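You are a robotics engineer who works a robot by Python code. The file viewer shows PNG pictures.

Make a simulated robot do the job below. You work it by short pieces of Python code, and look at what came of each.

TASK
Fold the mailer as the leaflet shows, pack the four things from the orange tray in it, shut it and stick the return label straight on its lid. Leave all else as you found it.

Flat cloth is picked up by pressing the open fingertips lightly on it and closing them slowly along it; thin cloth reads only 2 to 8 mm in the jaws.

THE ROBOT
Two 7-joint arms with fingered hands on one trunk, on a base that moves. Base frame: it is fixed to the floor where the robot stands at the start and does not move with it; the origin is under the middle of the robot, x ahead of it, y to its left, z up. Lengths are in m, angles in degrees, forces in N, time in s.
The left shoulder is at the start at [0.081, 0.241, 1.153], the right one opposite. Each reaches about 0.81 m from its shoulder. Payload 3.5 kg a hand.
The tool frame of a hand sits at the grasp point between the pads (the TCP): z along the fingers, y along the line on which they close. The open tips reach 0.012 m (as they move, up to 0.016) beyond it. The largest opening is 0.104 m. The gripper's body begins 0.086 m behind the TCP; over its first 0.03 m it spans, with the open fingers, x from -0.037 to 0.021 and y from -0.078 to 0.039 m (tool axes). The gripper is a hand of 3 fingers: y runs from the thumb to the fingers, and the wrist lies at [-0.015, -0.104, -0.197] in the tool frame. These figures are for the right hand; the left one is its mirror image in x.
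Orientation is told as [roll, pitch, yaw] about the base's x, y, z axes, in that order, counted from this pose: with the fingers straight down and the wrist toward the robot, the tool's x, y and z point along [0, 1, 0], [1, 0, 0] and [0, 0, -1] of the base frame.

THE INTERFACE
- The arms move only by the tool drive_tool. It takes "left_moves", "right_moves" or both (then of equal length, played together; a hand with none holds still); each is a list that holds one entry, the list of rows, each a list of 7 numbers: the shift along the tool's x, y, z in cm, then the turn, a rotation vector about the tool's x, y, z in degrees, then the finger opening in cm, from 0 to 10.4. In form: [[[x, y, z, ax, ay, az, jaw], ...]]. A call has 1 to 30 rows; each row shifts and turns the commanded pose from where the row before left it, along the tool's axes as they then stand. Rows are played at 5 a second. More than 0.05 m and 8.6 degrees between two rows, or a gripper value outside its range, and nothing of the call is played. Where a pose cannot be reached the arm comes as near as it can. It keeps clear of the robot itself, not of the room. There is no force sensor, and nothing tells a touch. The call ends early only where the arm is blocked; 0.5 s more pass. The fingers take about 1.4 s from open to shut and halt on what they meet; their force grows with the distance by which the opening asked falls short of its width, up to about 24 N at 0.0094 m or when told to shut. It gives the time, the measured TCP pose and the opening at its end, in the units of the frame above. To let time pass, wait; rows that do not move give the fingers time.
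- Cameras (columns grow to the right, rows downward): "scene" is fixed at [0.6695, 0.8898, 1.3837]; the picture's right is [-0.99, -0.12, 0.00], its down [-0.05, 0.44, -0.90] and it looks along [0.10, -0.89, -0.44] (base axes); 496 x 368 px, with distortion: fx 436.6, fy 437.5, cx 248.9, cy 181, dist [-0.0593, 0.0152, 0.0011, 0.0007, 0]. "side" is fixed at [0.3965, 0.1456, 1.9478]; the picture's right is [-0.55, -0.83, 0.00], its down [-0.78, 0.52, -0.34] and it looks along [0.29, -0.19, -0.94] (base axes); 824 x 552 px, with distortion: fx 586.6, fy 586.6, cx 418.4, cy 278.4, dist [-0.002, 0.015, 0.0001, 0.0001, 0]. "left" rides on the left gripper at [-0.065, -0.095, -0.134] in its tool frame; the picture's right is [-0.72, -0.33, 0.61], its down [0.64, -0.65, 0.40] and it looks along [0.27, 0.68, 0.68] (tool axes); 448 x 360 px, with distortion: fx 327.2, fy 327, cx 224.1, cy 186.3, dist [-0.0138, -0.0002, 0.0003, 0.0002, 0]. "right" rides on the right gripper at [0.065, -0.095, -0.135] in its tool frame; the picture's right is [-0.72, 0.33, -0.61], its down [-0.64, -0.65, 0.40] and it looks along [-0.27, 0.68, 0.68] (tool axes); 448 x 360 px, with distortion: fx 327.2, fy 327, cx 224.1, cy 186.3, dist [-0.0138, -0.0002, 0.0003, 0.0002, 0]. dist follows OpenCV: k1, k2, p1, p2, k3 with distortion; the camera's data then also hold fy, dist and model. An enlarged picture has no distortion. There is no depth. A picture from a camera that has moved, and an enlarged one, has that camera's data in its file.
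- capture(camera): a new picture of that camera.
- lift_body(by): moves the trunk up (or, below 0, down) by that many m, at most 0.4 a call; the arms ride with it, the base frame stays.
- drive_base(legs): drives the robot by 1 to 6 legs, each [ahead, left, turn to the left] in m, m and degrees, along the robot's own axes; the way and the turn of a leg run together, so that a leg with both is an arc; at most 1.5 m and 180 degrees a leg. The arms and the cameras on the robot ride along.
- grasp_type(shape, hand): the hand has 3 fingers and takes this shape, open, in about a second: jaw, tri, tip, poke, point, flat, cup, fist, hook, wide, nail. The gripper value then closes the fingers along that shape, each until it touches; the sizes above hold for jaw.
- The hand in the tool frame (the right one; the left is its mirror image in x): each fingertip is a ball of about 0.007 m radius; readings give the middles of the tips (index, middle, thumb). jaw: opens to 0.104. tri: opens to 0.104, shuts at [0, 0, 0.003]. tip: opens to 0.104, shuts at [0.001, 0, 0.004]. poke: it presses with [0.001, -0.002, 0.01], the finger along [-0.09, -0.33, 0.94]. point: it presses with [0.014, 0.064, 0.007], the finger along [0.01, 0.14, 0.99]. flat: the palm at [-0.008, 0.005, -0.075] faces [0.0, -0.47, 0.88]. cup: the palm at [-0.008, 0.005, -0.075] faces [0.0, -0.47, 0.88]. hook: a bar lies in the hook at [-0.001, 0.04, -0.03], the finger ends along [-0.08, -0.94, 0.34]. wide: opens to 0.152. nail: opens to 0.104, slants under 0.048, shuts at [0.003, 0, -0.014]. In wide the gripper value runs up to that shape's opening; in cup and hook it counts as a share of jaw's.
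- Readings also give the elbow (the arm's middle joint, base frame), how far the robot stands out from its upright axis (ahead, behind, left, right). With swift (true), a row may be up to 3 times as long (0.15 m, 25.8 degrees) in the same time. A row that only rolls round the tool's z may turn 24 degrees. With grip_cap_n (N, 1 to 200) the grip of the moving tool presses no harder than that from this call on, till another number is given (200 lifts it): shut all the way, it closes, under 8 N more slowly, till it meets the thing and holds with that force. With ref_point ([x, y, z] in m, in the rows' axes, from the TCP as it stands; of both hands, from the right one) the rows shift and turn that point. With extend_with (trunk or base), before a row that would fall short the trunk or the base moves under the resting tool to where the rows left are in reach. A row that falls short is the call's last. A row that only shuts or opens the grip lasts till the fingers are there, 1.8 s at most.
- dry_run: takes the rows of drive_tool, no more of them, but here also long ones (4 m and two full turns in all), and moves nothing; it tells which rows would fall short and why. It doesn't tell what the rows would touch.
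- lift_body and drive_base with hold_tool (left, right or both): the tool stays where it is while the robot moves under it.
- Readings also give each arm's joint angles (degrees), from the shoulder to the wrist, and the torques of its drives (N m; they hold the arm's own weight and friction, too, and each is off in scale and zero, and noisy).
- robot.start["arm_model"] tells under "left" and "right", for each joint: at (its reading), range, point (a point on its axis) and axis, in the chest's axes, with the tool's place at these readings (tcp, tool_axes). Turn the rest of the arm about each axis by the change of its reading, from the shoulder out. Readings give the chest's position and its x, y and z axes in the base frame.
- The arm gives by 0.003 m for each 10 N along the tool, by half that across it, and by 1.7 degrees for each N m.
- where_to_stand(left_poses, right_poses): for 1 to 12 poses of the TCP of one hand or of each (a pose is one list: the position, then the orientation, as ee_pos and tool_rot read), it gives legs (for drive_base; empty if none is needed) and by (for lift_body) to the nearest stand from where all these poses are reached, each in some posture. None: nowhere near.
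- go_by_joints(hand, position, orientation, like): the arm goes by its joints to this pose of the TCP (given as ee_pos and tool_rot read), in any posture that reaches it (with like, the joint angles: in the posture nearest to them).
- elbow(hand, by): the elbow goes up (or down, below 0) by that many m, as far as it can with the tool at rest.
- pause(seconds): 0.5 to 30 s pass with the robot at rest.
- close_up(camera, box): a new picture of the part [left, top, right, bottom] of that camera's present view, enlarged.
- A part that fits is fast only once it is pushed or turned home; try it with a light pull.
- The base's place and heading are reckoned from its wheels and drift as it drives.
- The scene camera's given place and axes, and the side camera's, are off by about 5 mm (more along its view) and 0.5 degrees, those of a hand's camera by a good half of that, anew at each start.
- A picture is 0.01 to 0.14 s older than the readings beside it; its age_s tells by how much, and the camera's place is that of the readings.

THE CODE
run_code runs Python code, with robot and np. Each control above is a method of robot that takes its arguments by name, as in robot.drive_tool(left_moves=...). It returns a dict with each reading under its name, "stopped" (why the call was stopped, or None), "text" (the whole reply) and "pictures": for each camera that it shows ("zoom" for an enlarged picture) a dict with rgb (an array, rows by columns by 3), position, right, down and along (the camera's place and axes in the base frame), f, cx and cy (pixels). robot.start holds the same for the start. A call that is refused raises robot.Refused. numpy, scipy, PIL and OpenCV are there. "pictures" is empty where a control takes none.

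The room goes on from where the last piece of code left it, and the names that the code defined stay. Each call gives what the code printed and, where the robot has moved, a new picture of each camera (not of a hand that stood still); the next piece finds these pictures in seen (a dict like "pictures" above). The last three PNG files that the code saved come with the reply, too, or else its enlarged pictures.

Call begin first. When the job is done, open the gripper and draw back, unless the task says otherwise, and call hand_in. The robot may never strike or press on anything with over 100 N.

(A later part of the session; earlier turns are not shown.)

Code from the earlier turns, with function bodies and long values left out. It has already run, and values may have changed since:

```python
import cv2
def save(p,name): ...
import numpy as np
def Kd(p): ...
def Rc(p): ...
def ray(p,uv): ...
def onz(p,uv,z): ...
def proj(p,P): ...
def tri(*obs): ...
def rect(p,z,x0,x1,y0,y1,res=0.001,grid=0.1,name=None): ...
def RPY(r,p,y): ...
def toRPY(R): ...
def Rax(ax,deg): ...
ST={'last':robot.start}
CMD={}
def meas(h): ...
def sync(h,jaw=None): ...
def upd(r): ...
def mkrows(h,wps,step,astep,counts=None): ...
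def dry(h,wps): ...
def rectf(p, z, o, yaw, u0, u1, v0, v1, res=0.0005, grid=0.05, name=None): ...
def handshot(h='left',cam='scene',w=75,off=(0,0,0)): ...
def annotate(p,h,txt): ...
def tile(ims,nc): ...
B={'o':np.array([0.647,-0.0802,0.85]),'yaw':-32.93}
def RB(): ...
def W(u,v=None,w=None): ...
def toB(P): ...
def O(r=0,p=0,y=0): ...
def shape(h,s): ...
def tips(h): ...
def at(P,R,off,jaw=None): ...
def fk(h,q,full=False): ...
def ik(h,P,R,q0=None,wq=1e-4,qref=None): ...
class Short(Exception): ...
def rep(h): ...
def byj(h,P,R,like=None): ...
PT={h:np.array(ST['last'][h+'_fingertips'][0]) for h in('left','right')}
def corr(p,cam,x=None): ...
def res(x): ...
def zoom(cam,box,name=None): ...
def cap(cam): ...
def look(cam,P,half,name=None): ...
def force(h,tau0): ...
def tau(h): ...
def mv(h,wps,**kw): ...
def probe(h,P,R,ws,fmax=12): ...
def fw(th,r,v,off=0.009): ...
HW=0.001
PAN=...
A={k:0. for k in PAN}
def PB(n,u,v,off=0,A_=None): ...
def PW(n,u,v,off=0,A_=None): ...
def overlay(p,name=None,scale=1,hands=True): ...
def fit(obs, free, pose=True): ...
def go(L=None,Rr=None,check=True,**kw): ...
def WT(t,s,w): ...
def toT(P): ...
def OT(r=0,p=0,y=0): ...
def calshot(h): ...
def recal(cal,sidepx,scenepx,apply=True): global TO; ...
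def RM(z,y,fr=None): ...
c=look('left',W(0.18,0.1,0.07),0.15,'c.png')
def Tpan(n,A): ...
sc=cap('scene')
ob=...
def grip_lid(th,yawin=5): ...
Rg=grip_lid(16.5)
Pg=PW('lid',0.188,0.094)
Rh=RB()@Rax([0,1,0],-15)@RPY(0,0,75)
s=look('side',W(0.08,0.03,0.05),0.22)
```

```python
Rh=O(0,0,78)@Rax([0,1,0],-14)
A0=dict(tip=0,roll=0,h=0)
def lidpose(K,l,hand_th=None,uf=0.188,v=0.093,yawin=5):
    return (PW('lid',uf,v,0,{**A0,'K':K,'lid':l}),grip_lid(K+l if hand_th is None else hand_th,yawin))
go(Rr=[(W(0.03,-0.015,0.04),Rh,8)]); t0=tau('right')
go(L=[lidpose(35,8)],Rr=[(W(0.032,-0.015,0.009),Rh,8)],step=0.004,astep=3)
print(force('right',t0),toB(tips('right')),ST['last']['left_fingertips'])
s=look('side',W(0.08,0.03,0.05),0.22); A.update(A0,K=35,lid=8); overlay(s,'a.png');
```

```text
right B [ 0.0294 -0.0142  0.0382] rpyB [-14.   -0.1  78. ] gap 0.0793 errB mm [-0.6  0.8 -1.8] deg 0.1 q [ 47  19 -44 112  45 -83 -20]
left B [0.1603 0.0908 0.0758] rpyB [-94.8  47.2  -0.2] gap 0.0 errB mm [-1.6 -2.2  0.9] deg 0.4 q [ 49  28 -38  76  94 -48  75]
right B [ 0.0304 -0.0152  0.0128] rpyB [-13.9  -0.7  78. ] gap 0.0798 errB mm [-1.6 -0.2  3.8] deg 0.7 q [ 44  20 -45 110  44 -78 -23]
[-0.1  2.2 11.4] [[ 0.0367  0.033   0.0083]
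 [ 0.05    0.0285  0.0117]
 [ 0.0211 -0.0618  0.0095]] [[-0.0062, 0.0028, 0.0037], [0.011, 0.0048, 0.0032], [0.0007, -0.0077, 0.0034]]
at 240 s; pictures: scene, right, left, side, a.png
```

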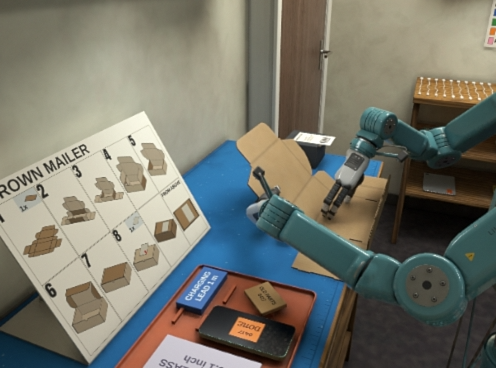

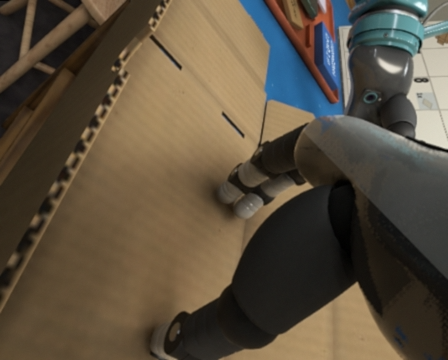

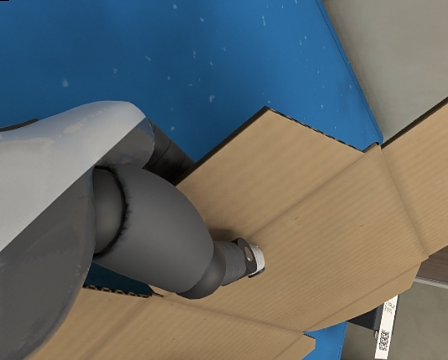

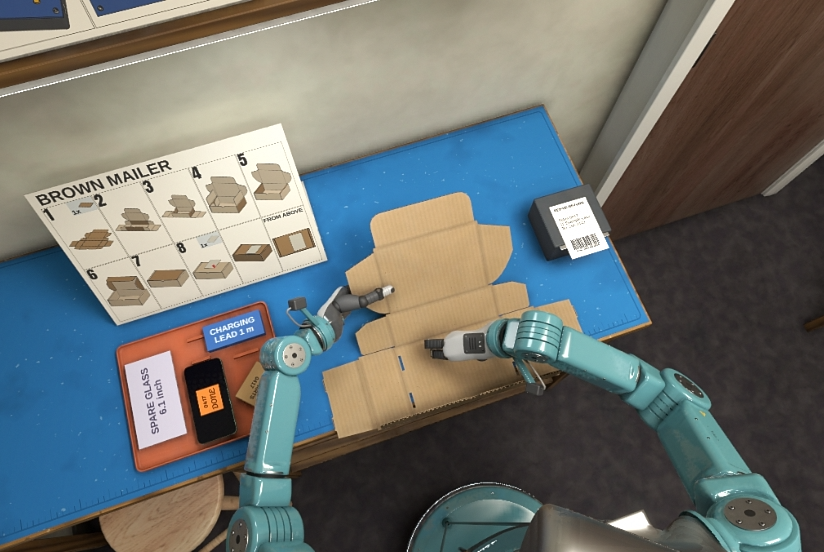

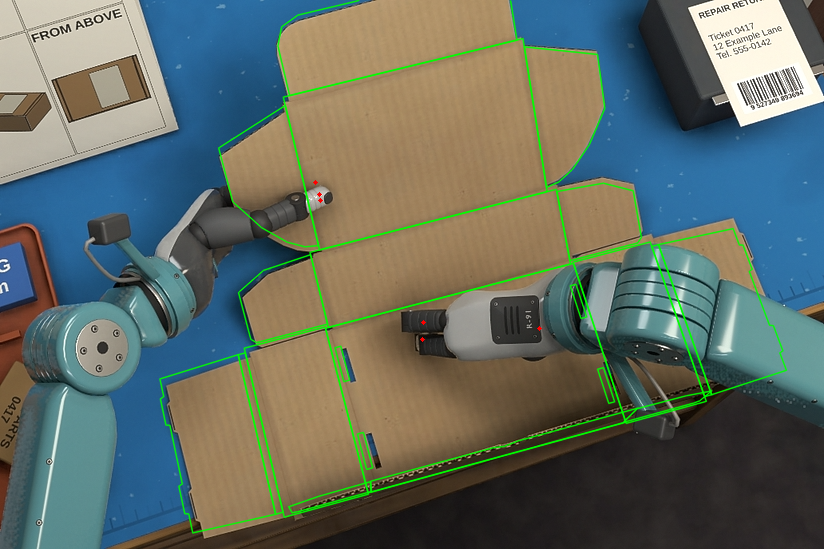

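```python
fit([(s,(349,365),'base',.0365,.1015),(s,(375,450),'base',-.0365,.1015),(s,(166,385),'base',.063,.248),(s,(204,537),'base',-.063,.248),(s,(734,218),'base',.063,-.248),(s,(220,152),'lid',.243,.155),(s,(598,49),'lid',.243,-.155),(s,(285,101),'lid',.271,.097),(s,(523,37),'lid',.271,-.097),(s,(313,255),'K',.136,.105),(s,(560,185),'K',.136,-.105)],['K','lid'])
def armT(h): return toT(fk(h,ST['last'][h+'_joint angles'],True)[2][[3,5]]).round(3).tolist()
print(toB(meas('left')[0]),PB('lid',0.188,0.093),armT('left'))
go(L=[lidpose(K,8) for K in (45,55,65)],step=0.006,astep=3); print(armT('left'))
go(L=[lidpose(K,8) for K in (75,85)],step=0.006,astep=3); print(armT('left'))
print(force('right',t0),toB(tips('right')),ST['last']['left_fingertips'])
s=look('side',W(0.04,0.0,0.05),0.22); A.update(A0,K=85,lid=8); overlay(s,'a.png');
```

```text
B [ 0.5339 -0.0493  0.854 ] -17.47 {'K': 38.2, 'lid': 5.6} res mm [0.8 0.8 0.7 0.4 0.4 1.1 0.4 0.6 1.1 0.9 0.8]
[0.1622 0.0926 0.0758] [0.1592 0.093  0.0785] [[-0.149, 0.76, 0.122], [0.114, 0.665, 0.13]]
left B [0.1123 0.092  0.1117] rpyB [-95.   17.   -0.3] gap 0.0 errB mm [-0.2 -1.   0.2] deg 0.3 q [ 32  30 -28  94  97 -33  48]
[[-0.214, 0.772, 0.081], [0.042, 0.664, 0.111]]
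left B [0.0702 0.0927 0.1213] rpyB [-95.2  -3.1  -0. ] gap 0.0 errB mm [-1.9 -0.3  1.6] deg 0.2 q [ 20  23 -16  99 108 -36  14]
[[-0.259, 0.741, 0.047], [0.008, 0.664, 0.082]]
[ 0.5  2.3 13.2] [[ 0.0374  0.0382  0.0098]
 [ 0.0507  0.0352  0.0136]
 [ 0.0193 -0.0542  0.0107]] [[-0.0062, 0.0028, 0.0037], [0.011, 0.0048, 0.0032], [0.0007, -0.0077, 0.0034]]
at 245 s; pictures: scene, left, side, a.png
```

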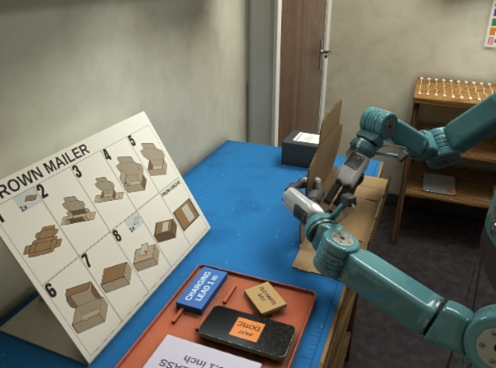

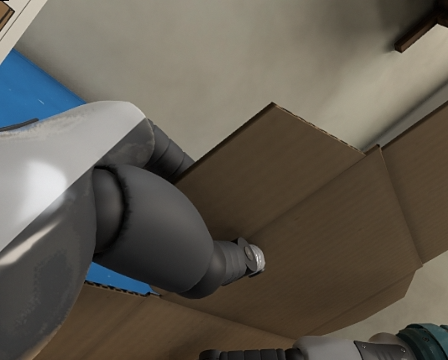

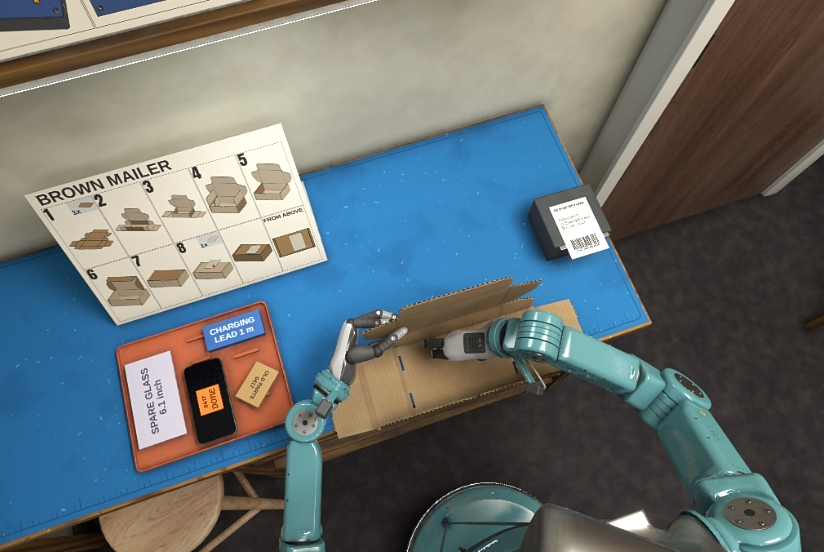

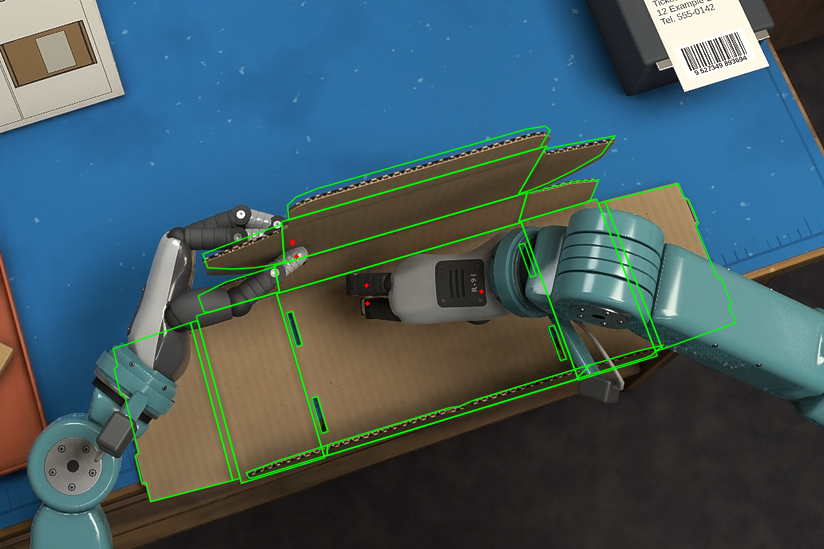

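```python
go(L=[(None,None,1.6)])
go(L=[lidpose(86,7,uf=0.175,v=0.102,yawin=-10)+(1.6,),lidpose(86,7,uf=0.166,v=0.099,yawin=-22)+(1.6,)],step=0.005,astep=3)
go(L=[(None,None,0)],grip_cap_n=24); print(armT('left'),ST['last']['left_fingertips'])
overlay(cap('left'),'b.png',2)
go(L=[lidpose(K,93-K,uf=0.166,v=0.099,yawin=-22) for K in (93,100,105)],step=0.004,astep=3); print(armT('left'),ST['last']['left_fingertips'])
print(force('right',t0),toB(tips('right')))
s=look('side',W(0.02,0.0,0.05),0.2); A.update(A0,K=105,lid=-12); overlay(s,'a.png');
```

```text
left B [0.0715 0.0922 0.1229] rpyB [-95.5  -3.   -0. ] gap 0.0167 errB mm [-0.6 -0.8  3.2] deg 0.5 q [ 20  22 -16  98 108 -36  14]
left B [0.0724 0.1001 0.1005] rpyB [-68.1  -2.8  -0.4] gap 0.0154 errB mm [0.3 1.1 2.7] deg 0.5 q [ 30  38 -30 109  73 -35  46]
left B [0.0721 0.1001 0.0989] rpyB [-68.1  -2.8  -0.4] gap 0.0064 errB mm [-0.   1.1  1.1] deg 0.5 q [ 30  38 -30 109  73 -35  46]
[[-0.229, 0.808, 0.098], [0.005, 0.665, 0.153]] [[-0.0074, 0.0114, 0.0032], [0.0107, 0.0109, 0.0025], [-0.0007, -0.0011, 0.0002]]
left B [0.0499 0.0989 0.0986] rpyB [-68.2  -3.3  -0.1] gap 0.0057 errB mm [-0.2 -0.1  2.9] deg 0.4 q [ 26  40 -28 114  70 -34  49]
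[[-0.247, 0.816, 0.096], [-0.018, 0.665, 0.151]] [[-0.0082, 0.0103, 0.0035], [0.0096, 0.0116, 0.0031], [-0.0007, -0.0011, 0.0002]]
[ 0.7  2.8 10.6] [[ 0.0361  0.038   0.0078]
 [ 0.0519  0.033   0.0119]
 [ 0.0196 -0.0542  0.0097]]
at 252 s; pictures: scene, left, side, b.png, a.png
```

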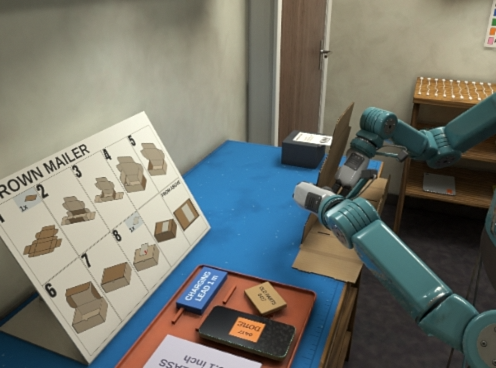

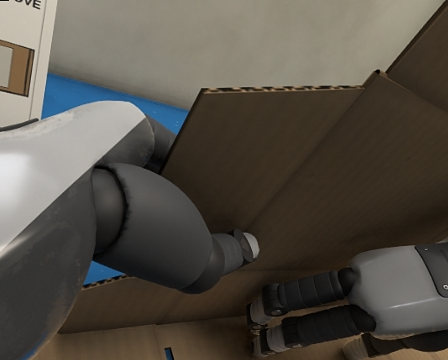

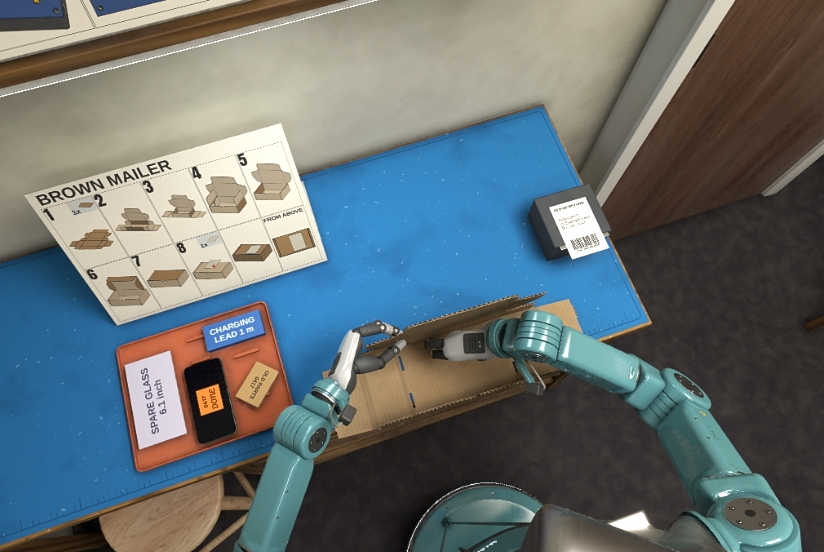

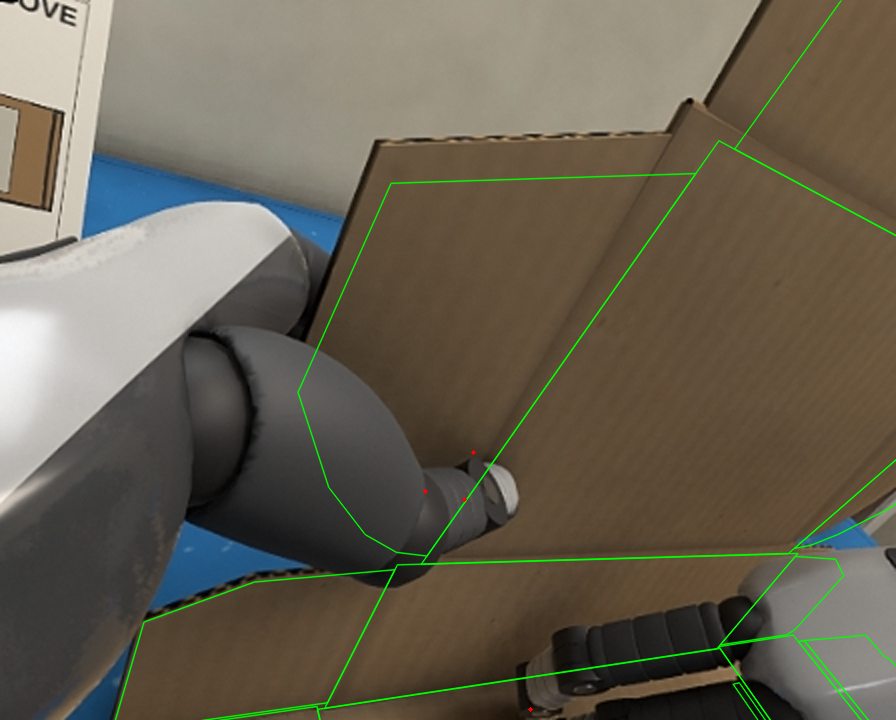

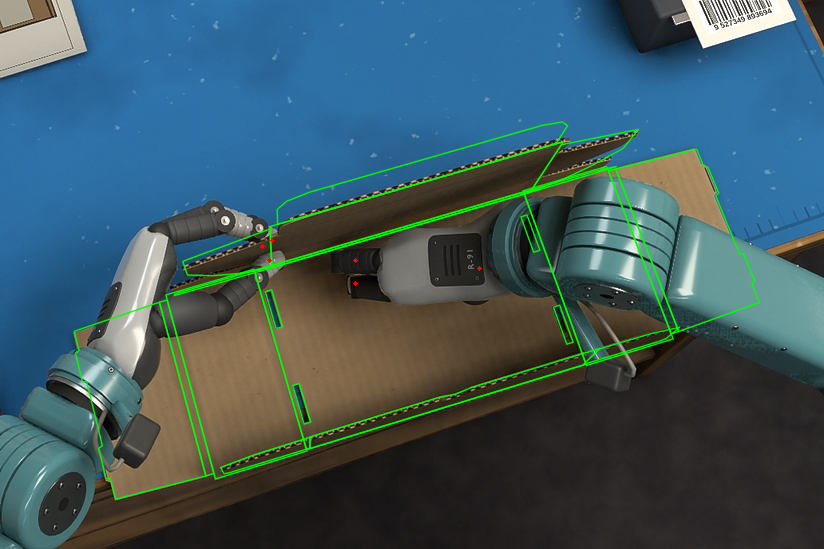

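```python
tl0=tau('left')
P,R=lidpose(108,-8,uf=0.166,v=0.099,yawin=-22,hand_th=96)
go(L=[(P+[0,0,-0.003],R)],step=0.004,astep=3); print(force('left',tl0))
go(Rr=[(W(0.022,-0.02,0.03),Rh),(W(-0.01,-0.06,0.1),Rh),(W(-0.05,-0.25,0.13),O(0,-10,50))],step=0.015)
print(force('left',tl0),ST['last']['left_fingertips'])
s=look('side',W(0.02,0.0,0.05),0.2); A.update(A0,K=102,lid=0); overlay(s,'a.png');
```

```text
left B [0.0433 0.0988 0.0975] rpyB [-68.4  -6.3  -0.2] gap 0.0057 errB mm [ 0.2 -0.2  6.2] deg 0.6 q [ 24  40 -28 115  71 -30  45]
[-1.   2.9  3.8]
right B [-0.0508 -0.2493  0.1307] rpyB [  0.1 -10.   49.9] gap 0.0816 errB mm [-0.8  0.7  0.7] deg 0.2 q [ 12  50  16 136  81 -84 -11]
[-2.   2.2  5.1] [[-0.0082, 0.0103, 0.0035], [0.0098, 0.0103, 0.0027], [-0.001, -0.0022, 0.0008]]
at 258 s; pictures: scene, right, left, side, a.png
```

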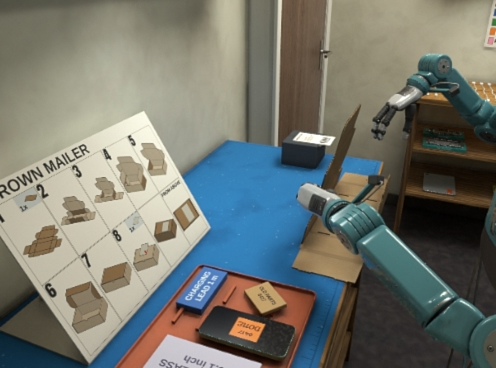

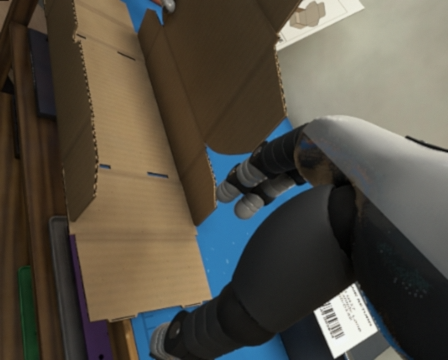

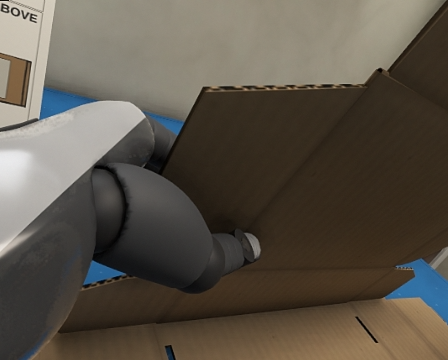

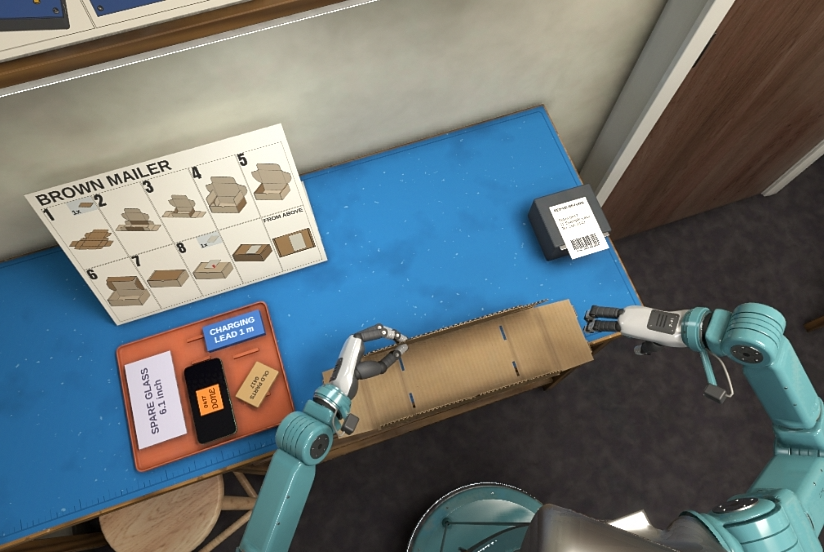

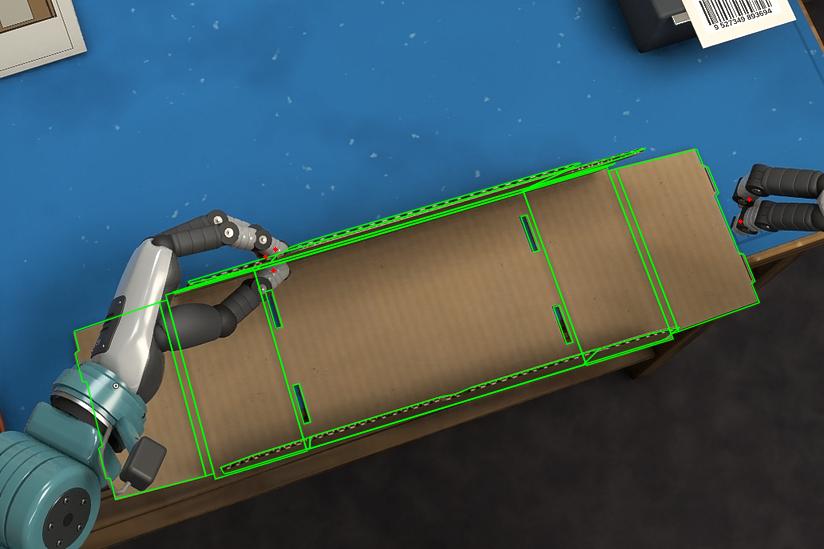

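```python
def kp(K,l,hth):
    P,R=lidpose(K,l,uf=0.166,v=0.099,yawin=-22,hand_th=hth); return (P+RB()@[-0.005,0,-0.004],R)
go(L=[kp(110,2,101),kp(118,4,106),kp(126,5,110),kp(132,5,113)],step=0.004,astep=2)
print(force('left',tl0),ST['last']['left_fingertips'],armT('left'))
s=look('side',W(0.0,0.0,0.05),0.2); A.update(A0,K=132,lid=5); overlay(s,'a.png'); c=cap('right'); overlay(c,'b.png',2);
```

```text
left B [-0.0034  0.0977  0.0725] rpyB [-68.1 -23.9  -0.1] gap 0.0059 errB mm [-0.6 -1.3  5.2] deg 0.9 q [ 10  43 -28 118  99 -12  -3]
[ 3.1 -4.1  2.8] [[-0.0049, 0.0089, 0.0023], [0.0114, 0.0127, 0.0025], [-0.0001, -0.0033, 0.0019]] [[-0.312, 0.827, 0.088], [-0.083, 0.666, 0.085]]
at 261 s; pictures: scene, left, side, a.png, b.png
```

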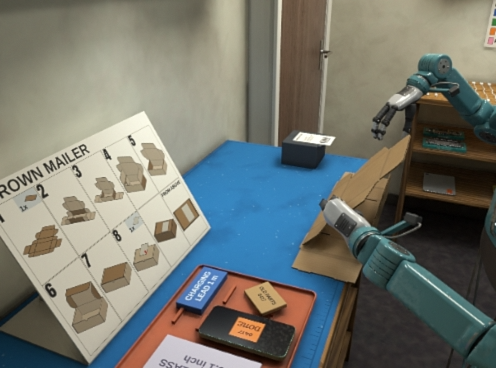

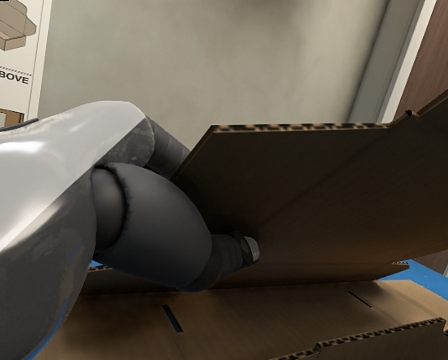

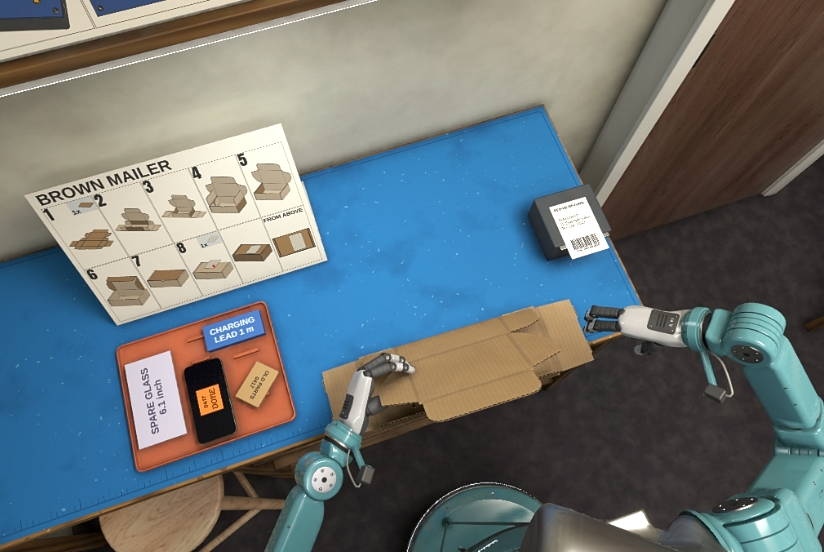

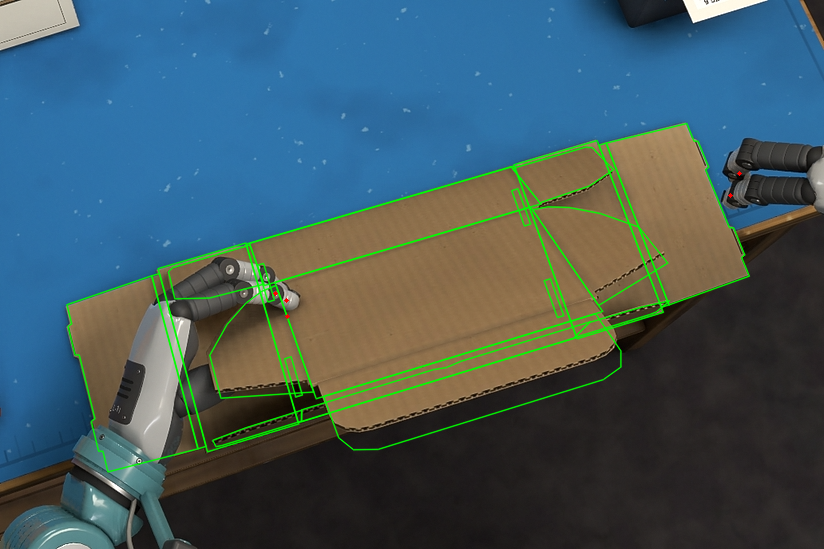

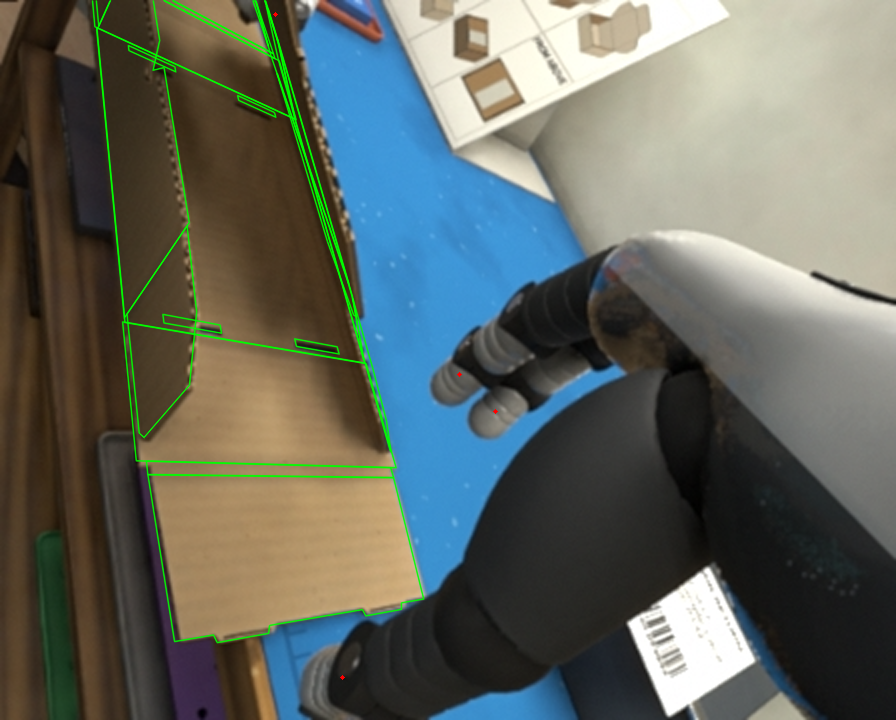

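```python
go(L=[kp(138,3,115)],step=0.003,astep=2)
s1=look('side',W(0.0,0.0,0.05),0.2); A.update(A0,K=137,lid=-2); overlay(s1,'b.png')
go(L=[kp(126,3,110),kp(114,2,104),lidpose(102,0,uf=0.166,v=0.099,yawin=-22,hand_th=98),lidpose(92,0,uf=0.166,v=0.099,yawin=-22)],step=0.005,astep=3)
go(L=[(None,None,3)])
P,R=CMD['left'][:2]
go(L=[(P-R[:,2]*0.09,R)],step=0.015)
s=look('side',W(0.0,0.0,0.05),0.2); A.update(A0,K=91,lid=0); overlay(s,'a.png'); c=cap('right'); overlay(c,'c.png',2);
```

```text
left B [-0.0089  0.0983  0.068 ] rpyB [-68.4 -25.7   0.1] gap 0.0063 errB mm [ 0.2 -0.7  7.3] deg 0.8 q [  6  39 -24 117 103 -16 -12]
left B [0.0652 0.0994 0.0979] rpyB [-67.9  -2.2  -0.4] gap 0.0055 errB mm [-0.4  0.4 -0. ] deg 0.5 q [ 30  39 -30 110  72 -35  48]
left B [0.065  0.0992 0.0982] rpyB [-67.8  -2.2  -0.4] gap 0.0302 errB mm [-0.6  0.2  0.3] deg 0.5 q [ 30  39 -30 110  72 -35  48]
left B [0.063  0.1836 0.1332] rpyB [-67.8  -2.2  -0.3] gap 0.031 errB mm [-1.4  1.2  1.6] deg 0.4 q [ 27  50 -20 109  94 -38  35]
at 271 s; pictures: scene, left, side, b.png, a.png, c.png
```

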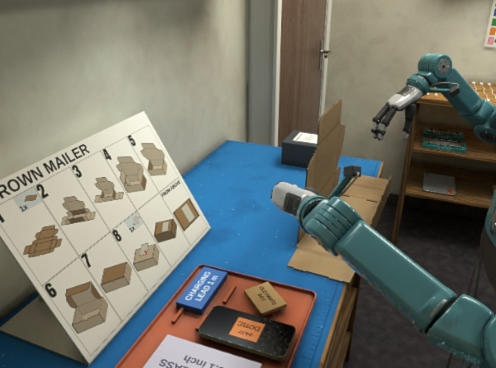

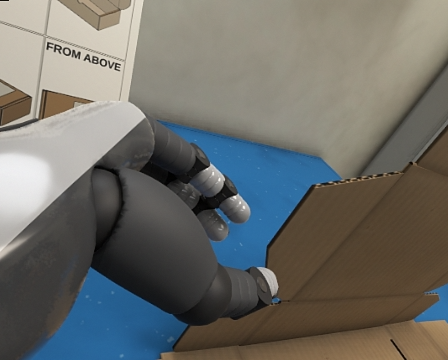

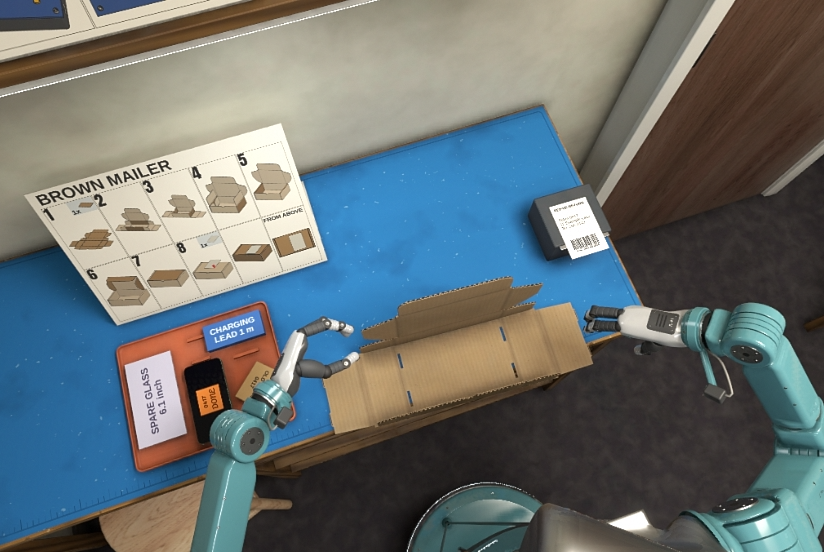

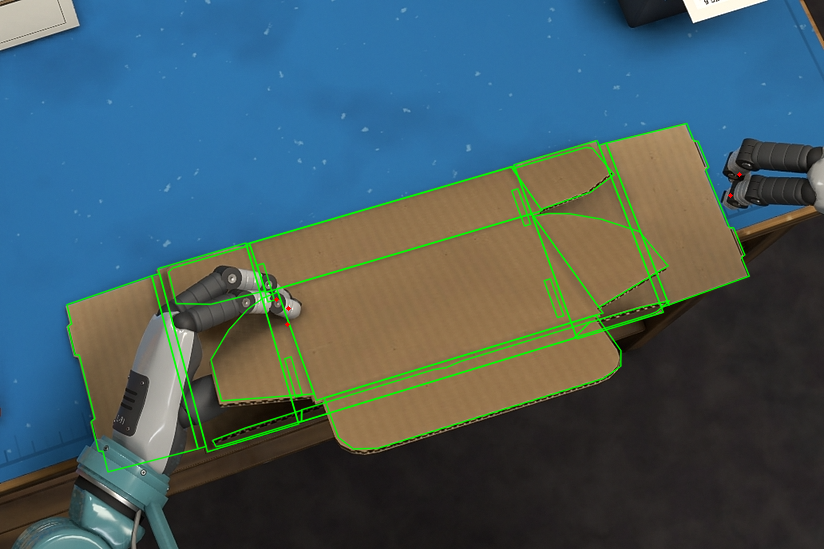

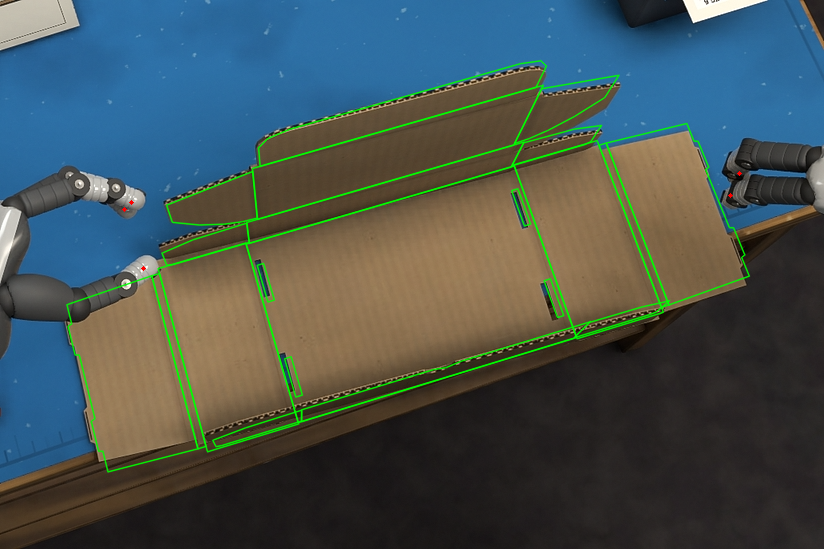

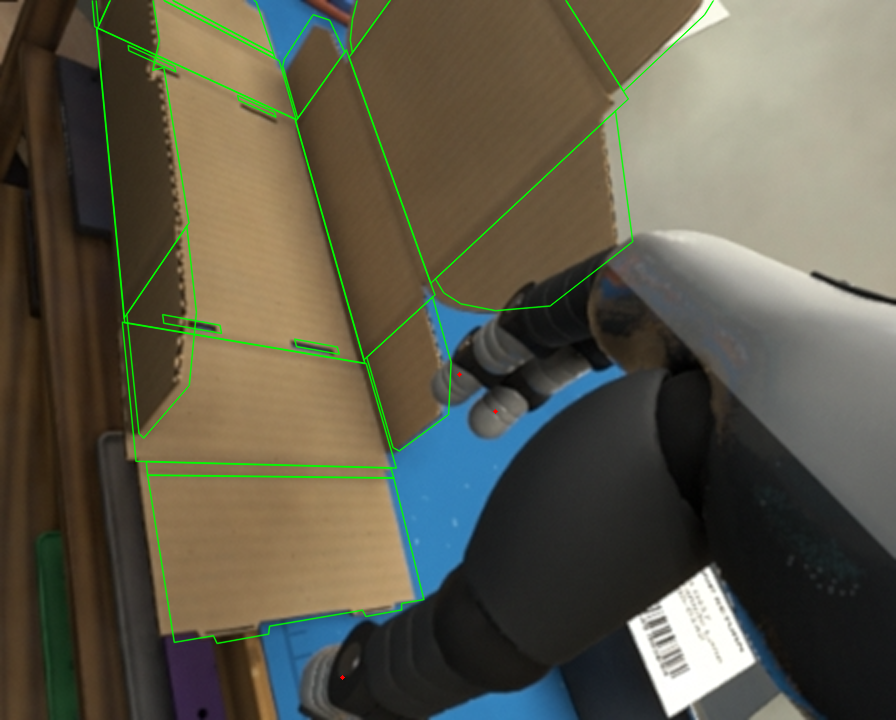

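```python
fit([(s,(519,211),'base',.0365,-.1015),(s,(548,301),'base',-.0365,-.1015),(s,(263,281),'base',.0365,.1015),(s,(286,371),'base',-.0365,.1015),(s,(98,461),'base',-.063,.248),(s,(688,132),'base',.063,-.248),(s,(745,285),'base',-.063,-.248),(s,(165,202),'lid',.243,.155),(s,(620,84),'lid',.243,-.155),(s,(251,166),'lid',.271,.097),(s,(543,91),'lid',.271,-.097),(s,(247,222),'K',.136,.105),(s,(524,148),'K',.136,-.105),(s,(576,332),'F',-.136,-.105),(s,(292,406),'F',-.136,.105)],['K','lid','F'])
overlay(s,'a.png'); print(toT(B['o']))
go(L=[(W(0.06,0.24,0.22),None,5)])
r=upd(robot.lift_body(by=0.05)); sync('left'); sync('right')
q,e_=ik('left',W(0.03,0.27,0.2),O(0,-15,-60),q0=[60,45,-40,95,90,-70,-30]); print(q,e_)
byj('left',W(0.03,0.27,0.2),O(0,-15,-60),like=q)
shape('left','point')
def hold(h,u=0.0,v=None,yaw=60,jaw=6,lean=10,press=0.0085,approach=True):
    s=1 if h=='left' else -1
    if v is None: v=s*0.02
    R=O(0,0,-s*yaw)@Rax([0,1,0],s*lean)
    if approach: mv(h,[(W(u,v,0.11),R,jaw)],quiet=True)
    mv(h,[(W(u,v,0.022),R,jaw)],step=0.015,quiet=True); t0=tau(h)
    mv(h,[(W(u,v,press),R,jaw)],step=0.004); print('hold force',force(h,t0),'tips',toB(tips(h)).round(3).tolist())
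go(Rr=[(W(-0.03,-0.15,0.13),O(0,0,60),6)])
hold('right',0.005,-0.025,yaw=70)
```

```text
B [ 0.5358 -0.0464  0.854 ] -19.28 {'K': 93.9, 'lid': -3.2, 'F': 88.8} res mm [0.4 1.  2.8 1.2 0.5 0.3 1.1 1.5 0.3 1.1 0.6 2.1 1.1 6.  0.8]
[0.0334 0.3794 0.    ]
left B [0.0595 0.2391 0.2201] rpyB [-67.8  -2.2   1.4] gap 0.0494 errB mm [-0.5 -0.9  0.1] deg 0.5 q [ 34  57 -12 107 104 -48  38]
[ 51.5  59.5 -30.2 101.9 101.7 -68.7 -35.7] 0.0
left B [0.0296 0.2712 0.1993] rpyB [ -0.1 -14.9 -59.9] gap 0.0494 errB mm [-0.4  1.2 -0.7] deg 0.1 q [ 52  60 -31 102 102 -68 -36]
right B [-0.0305 -0.1507  0.1297] rpyB [-0.2  0.1 60.1] gap 0.0615 errB mm [-0.5 -0.7 -0.3] deg 0.2 q [ 41  46 -31 128  67 -82  -1]
right B [ 0.0051 -0.0253  0.0151] rpyB [-10.3  -0.5  70.3] gap 0.0588 errB mm [ 0.1 -0.3  6.6] deg 0.6 q [ 42  26 -53 109  41 -68 -11]
hold force [-1.3  0.4 10.2] tips [[0.012, 0.011, 0.01], [0.029, 0.006, 0.013], [-0.007, -0.061, 0.011]]
at 282 s; pictures: scene, right, left, side, a.png
```

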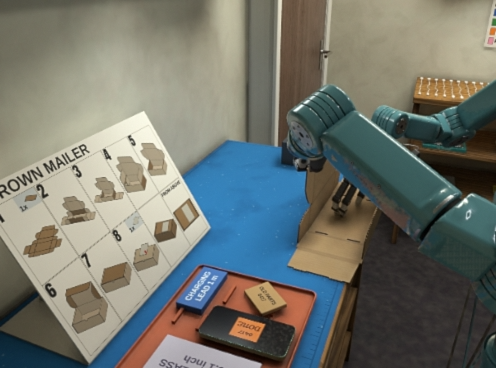

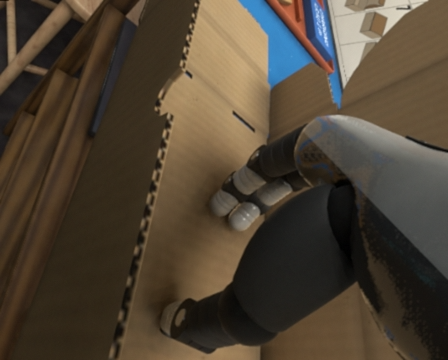

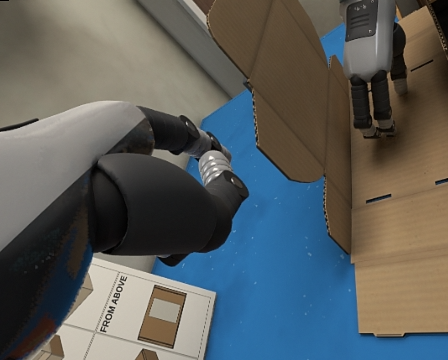

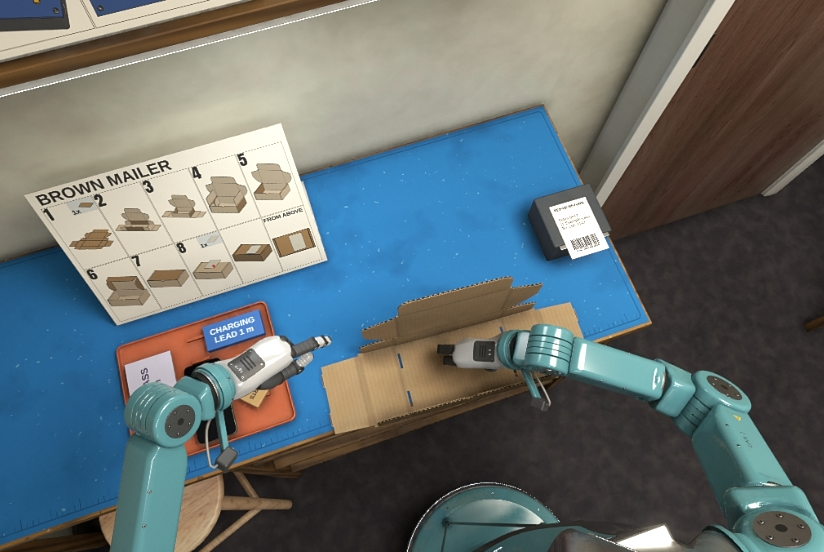

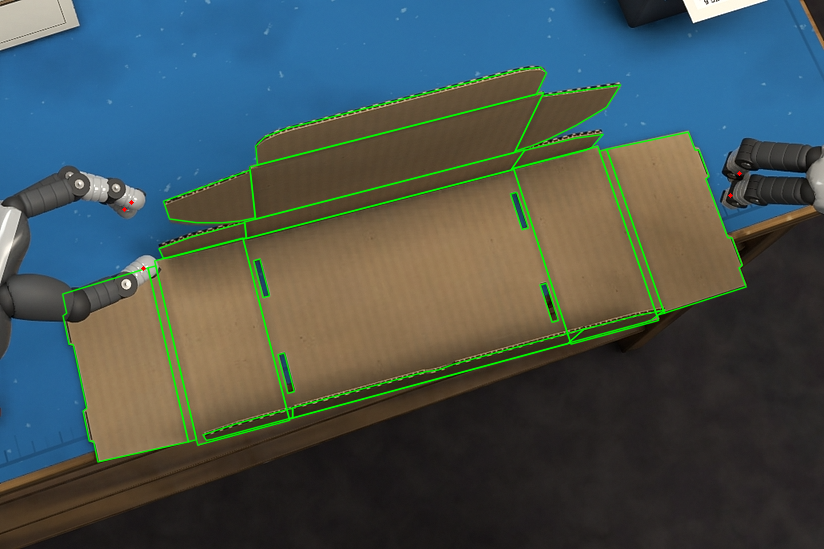

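```python
PT['left']=np.array([-0.0135,0.062,0.0]); PT['right']=np.array([0.0135,0.062,0.0]); print(ST['last']['left_fingertips'])
def earp(s,e,phi,r=0.05,w=0.028,off=0.009):
    f=np.radians(phi); return W(e*0.068-e*r*np.sin(f)+e*off*np.cos(f),s*0.105+s*r*np.cos(f)+s*off*np.sin(f),w)
def ear_wp(s,e,phi,**kw):
    h='left' if s==1 else 'right'
    yaw=np.interp(phi,[0,60,140],[88,80,75] if e==1 else [60,70,78])
    return at(earp(s,e,phi,**kw),O(0,-22,-s*yaw),PT[h])
go(L=[at(W(0.095,0.2,0.1),O(0,-22,-85),PT['left']),at(W(0.095,0.19,0.04),O(0,-22,-88),PT['left']),ear_wp(1,1,-12)],step=0.015)
look('side',W(0.03,0.12,0.03),0.1,'a.png')
go(L=[ear_wp(1,1,p) for p in range(0,91,15)],step=0.007)
look('side',W(0.03,0.12,0.03),0.1,'b.png'); print(toB(tips('left'))[0],toB(earp(1,1,90)))
```

```text
[[-0.0138, 0.0626, -0.0001], [0.0096, -0.0065, -0.0568], [-0.0165, 0.0312, -0.0264]]
DRY left left hand would fall short: row 2 (row 2: the arm is stretched; short by 0.011 m and 0.0 degrees; another posture of the arm reaches the last pose; with extend_with the robot looks for a place from which the rows are in reach)
left fingertips at the last pose, as now bent (base frame): [[0.668, 0.066, 0.883], [0.716, 0.141, 0.91], [0.677, 0.105, 0.896]]
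Traceback (most recent call last):
  File "code56", line 9, in <module>
    go(L=[at(W(0.095,0.2,0.1),O(0,-22,-85),PT['left']),at(W(0.095,0.19,0.04),O(0,-22,-88),PT['left']),ear_wp(1,1,-12)],step=0.015)
    ~~^^^^^^^^^^^^^^^^^^^^^^^^^^^^^^^^^^^^^^^^^^^^^^^^^^^^^^^^^^^^^^^^^^^^^^^^^^^^^^^^^^^^^^^^^^^^^^^^^^^^^^^^^^^^^^^^^^^^^^^^^^^^
  File "code30", line 12, in go
    print('DRY',h,t); raise Short()
                      ^^^^^^^^^^^^^
Short
at 282 s; pictures: scene, side
```

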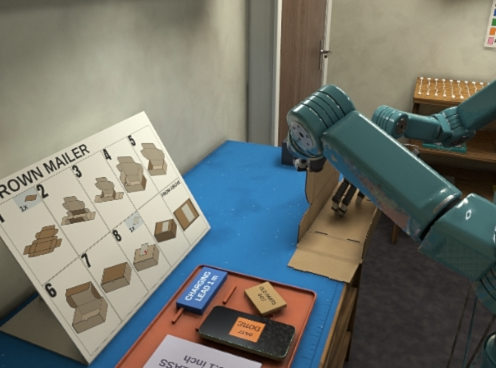

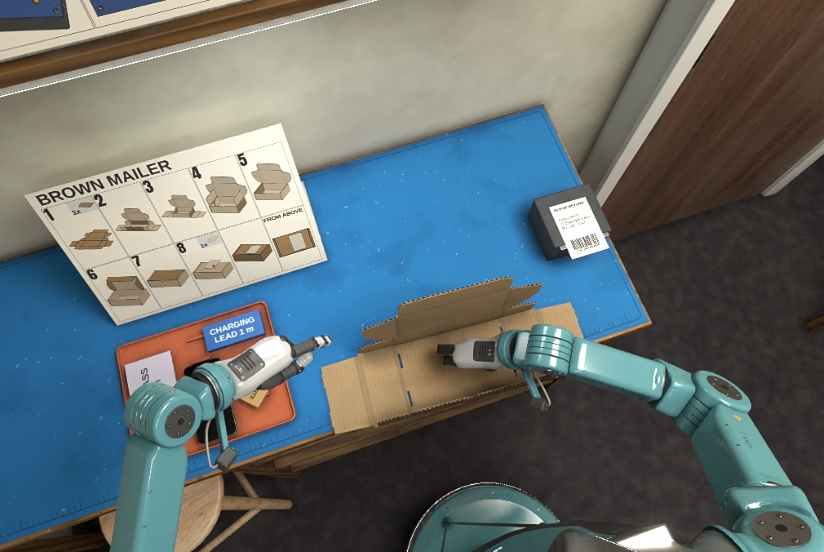

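```python
def ear_wp(s,e,phi,**kw):
    h='left' if s==1 else 'right'
    yaw=np.interp(phi,[0,60,140],[74,76,75] if e==1 else [60,70,78])
    return at(earp(s,e,phi,**kw),O(0,-22,-s*yaw),PT[h])
go(L=[at(W(0.095,0.19,0.1),O(0,-22,-70),PT['left']),at(W(0.096,0.18,0.04),O(0,-22,-72),PT['left']),ear_wp(1,1,-16)],step=0.015)
look('side',W(0.03,0.12,0.03),0.1,'a.png')
go(L=[ear_wp(1,1,p) for p in range(0,91,15)],step=0.007)
look('side',W(0.03,0.12,0.03),0.1,'b.png'); print(toB(tips('left'))[0],toB(earp(1,1,90)))
```

```text
left B [0.0894 0.2091 0.0046] rpyB [  0.1 -22.3 -74. ] gap 0.0 errB mm [ 1.9 -0.5 -0.2] deg 0.3 q [ 48  33 -37  61 105 -68 -81]
left B [0.021  0.1747 0.0073] rpyB [  0.1 -22.6 -74.7] gap 0.096 errB mm [4.2 1.7 2.5] deg 1.1 q [ 35  40 -36  86 102 -60 -70]
[0.0216 0.1165 0.0301] [0.018 0.114 0.028]
at 290 s; pictures: scene, left, side, a.png, b.png
```

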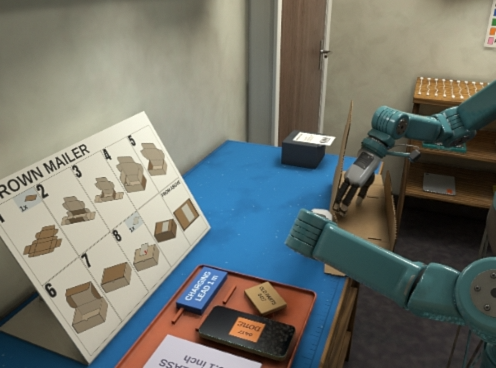

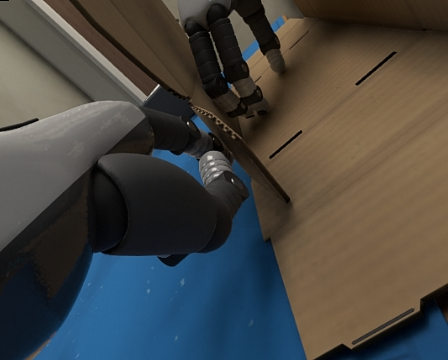

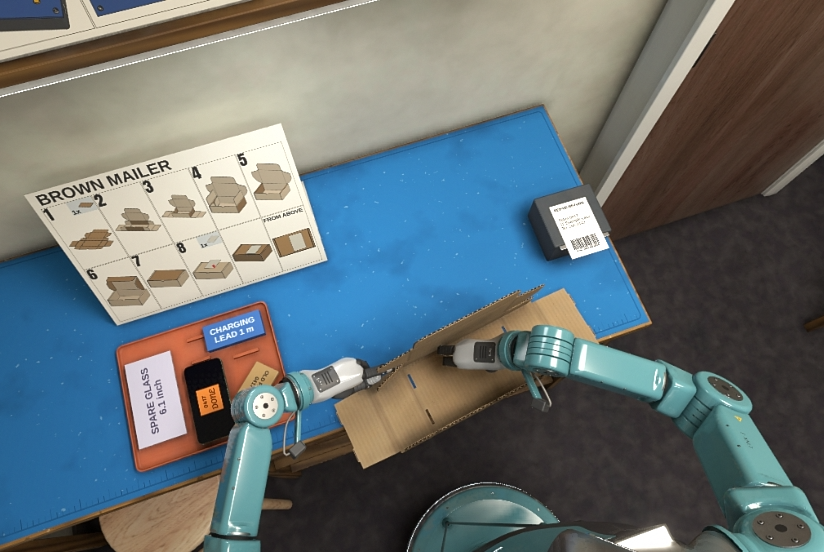

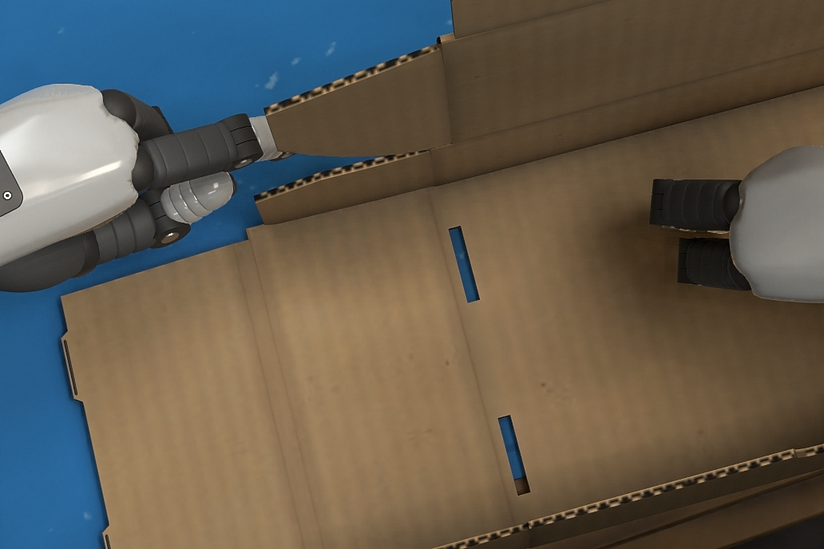

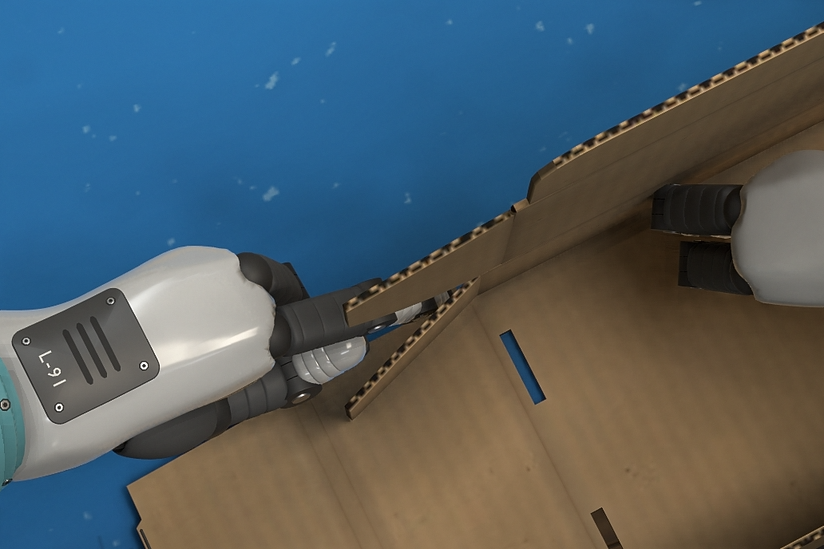

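```python
P,R=CMD['left'][:2]
go(L=[(P+RB()@[0.02,0.03,0.0],R),(P+RB()@[0.03,0.08,0.03],R),(P+RB()@[0.0,0.1,0.12],R)],step=0.015)
s=look('side',W(0.0,0.0,0.03),0.2,'a.png'); c=cap('left'); save(cv2.resize(c['rgb'],None,fx=2,fy=2),'b.png')
```

```text
left B [0.0176 0.2702 0.1256] rpyB [  0.1 -22.2 -75.6] gap 0.0001 errB mm [ 0.8 -2.9  0.8] deg 0.2 q [ 42  54 -28  89 113 -74 -66]
at 294 s; pictures: scene, left, side, a.png, b.png
```

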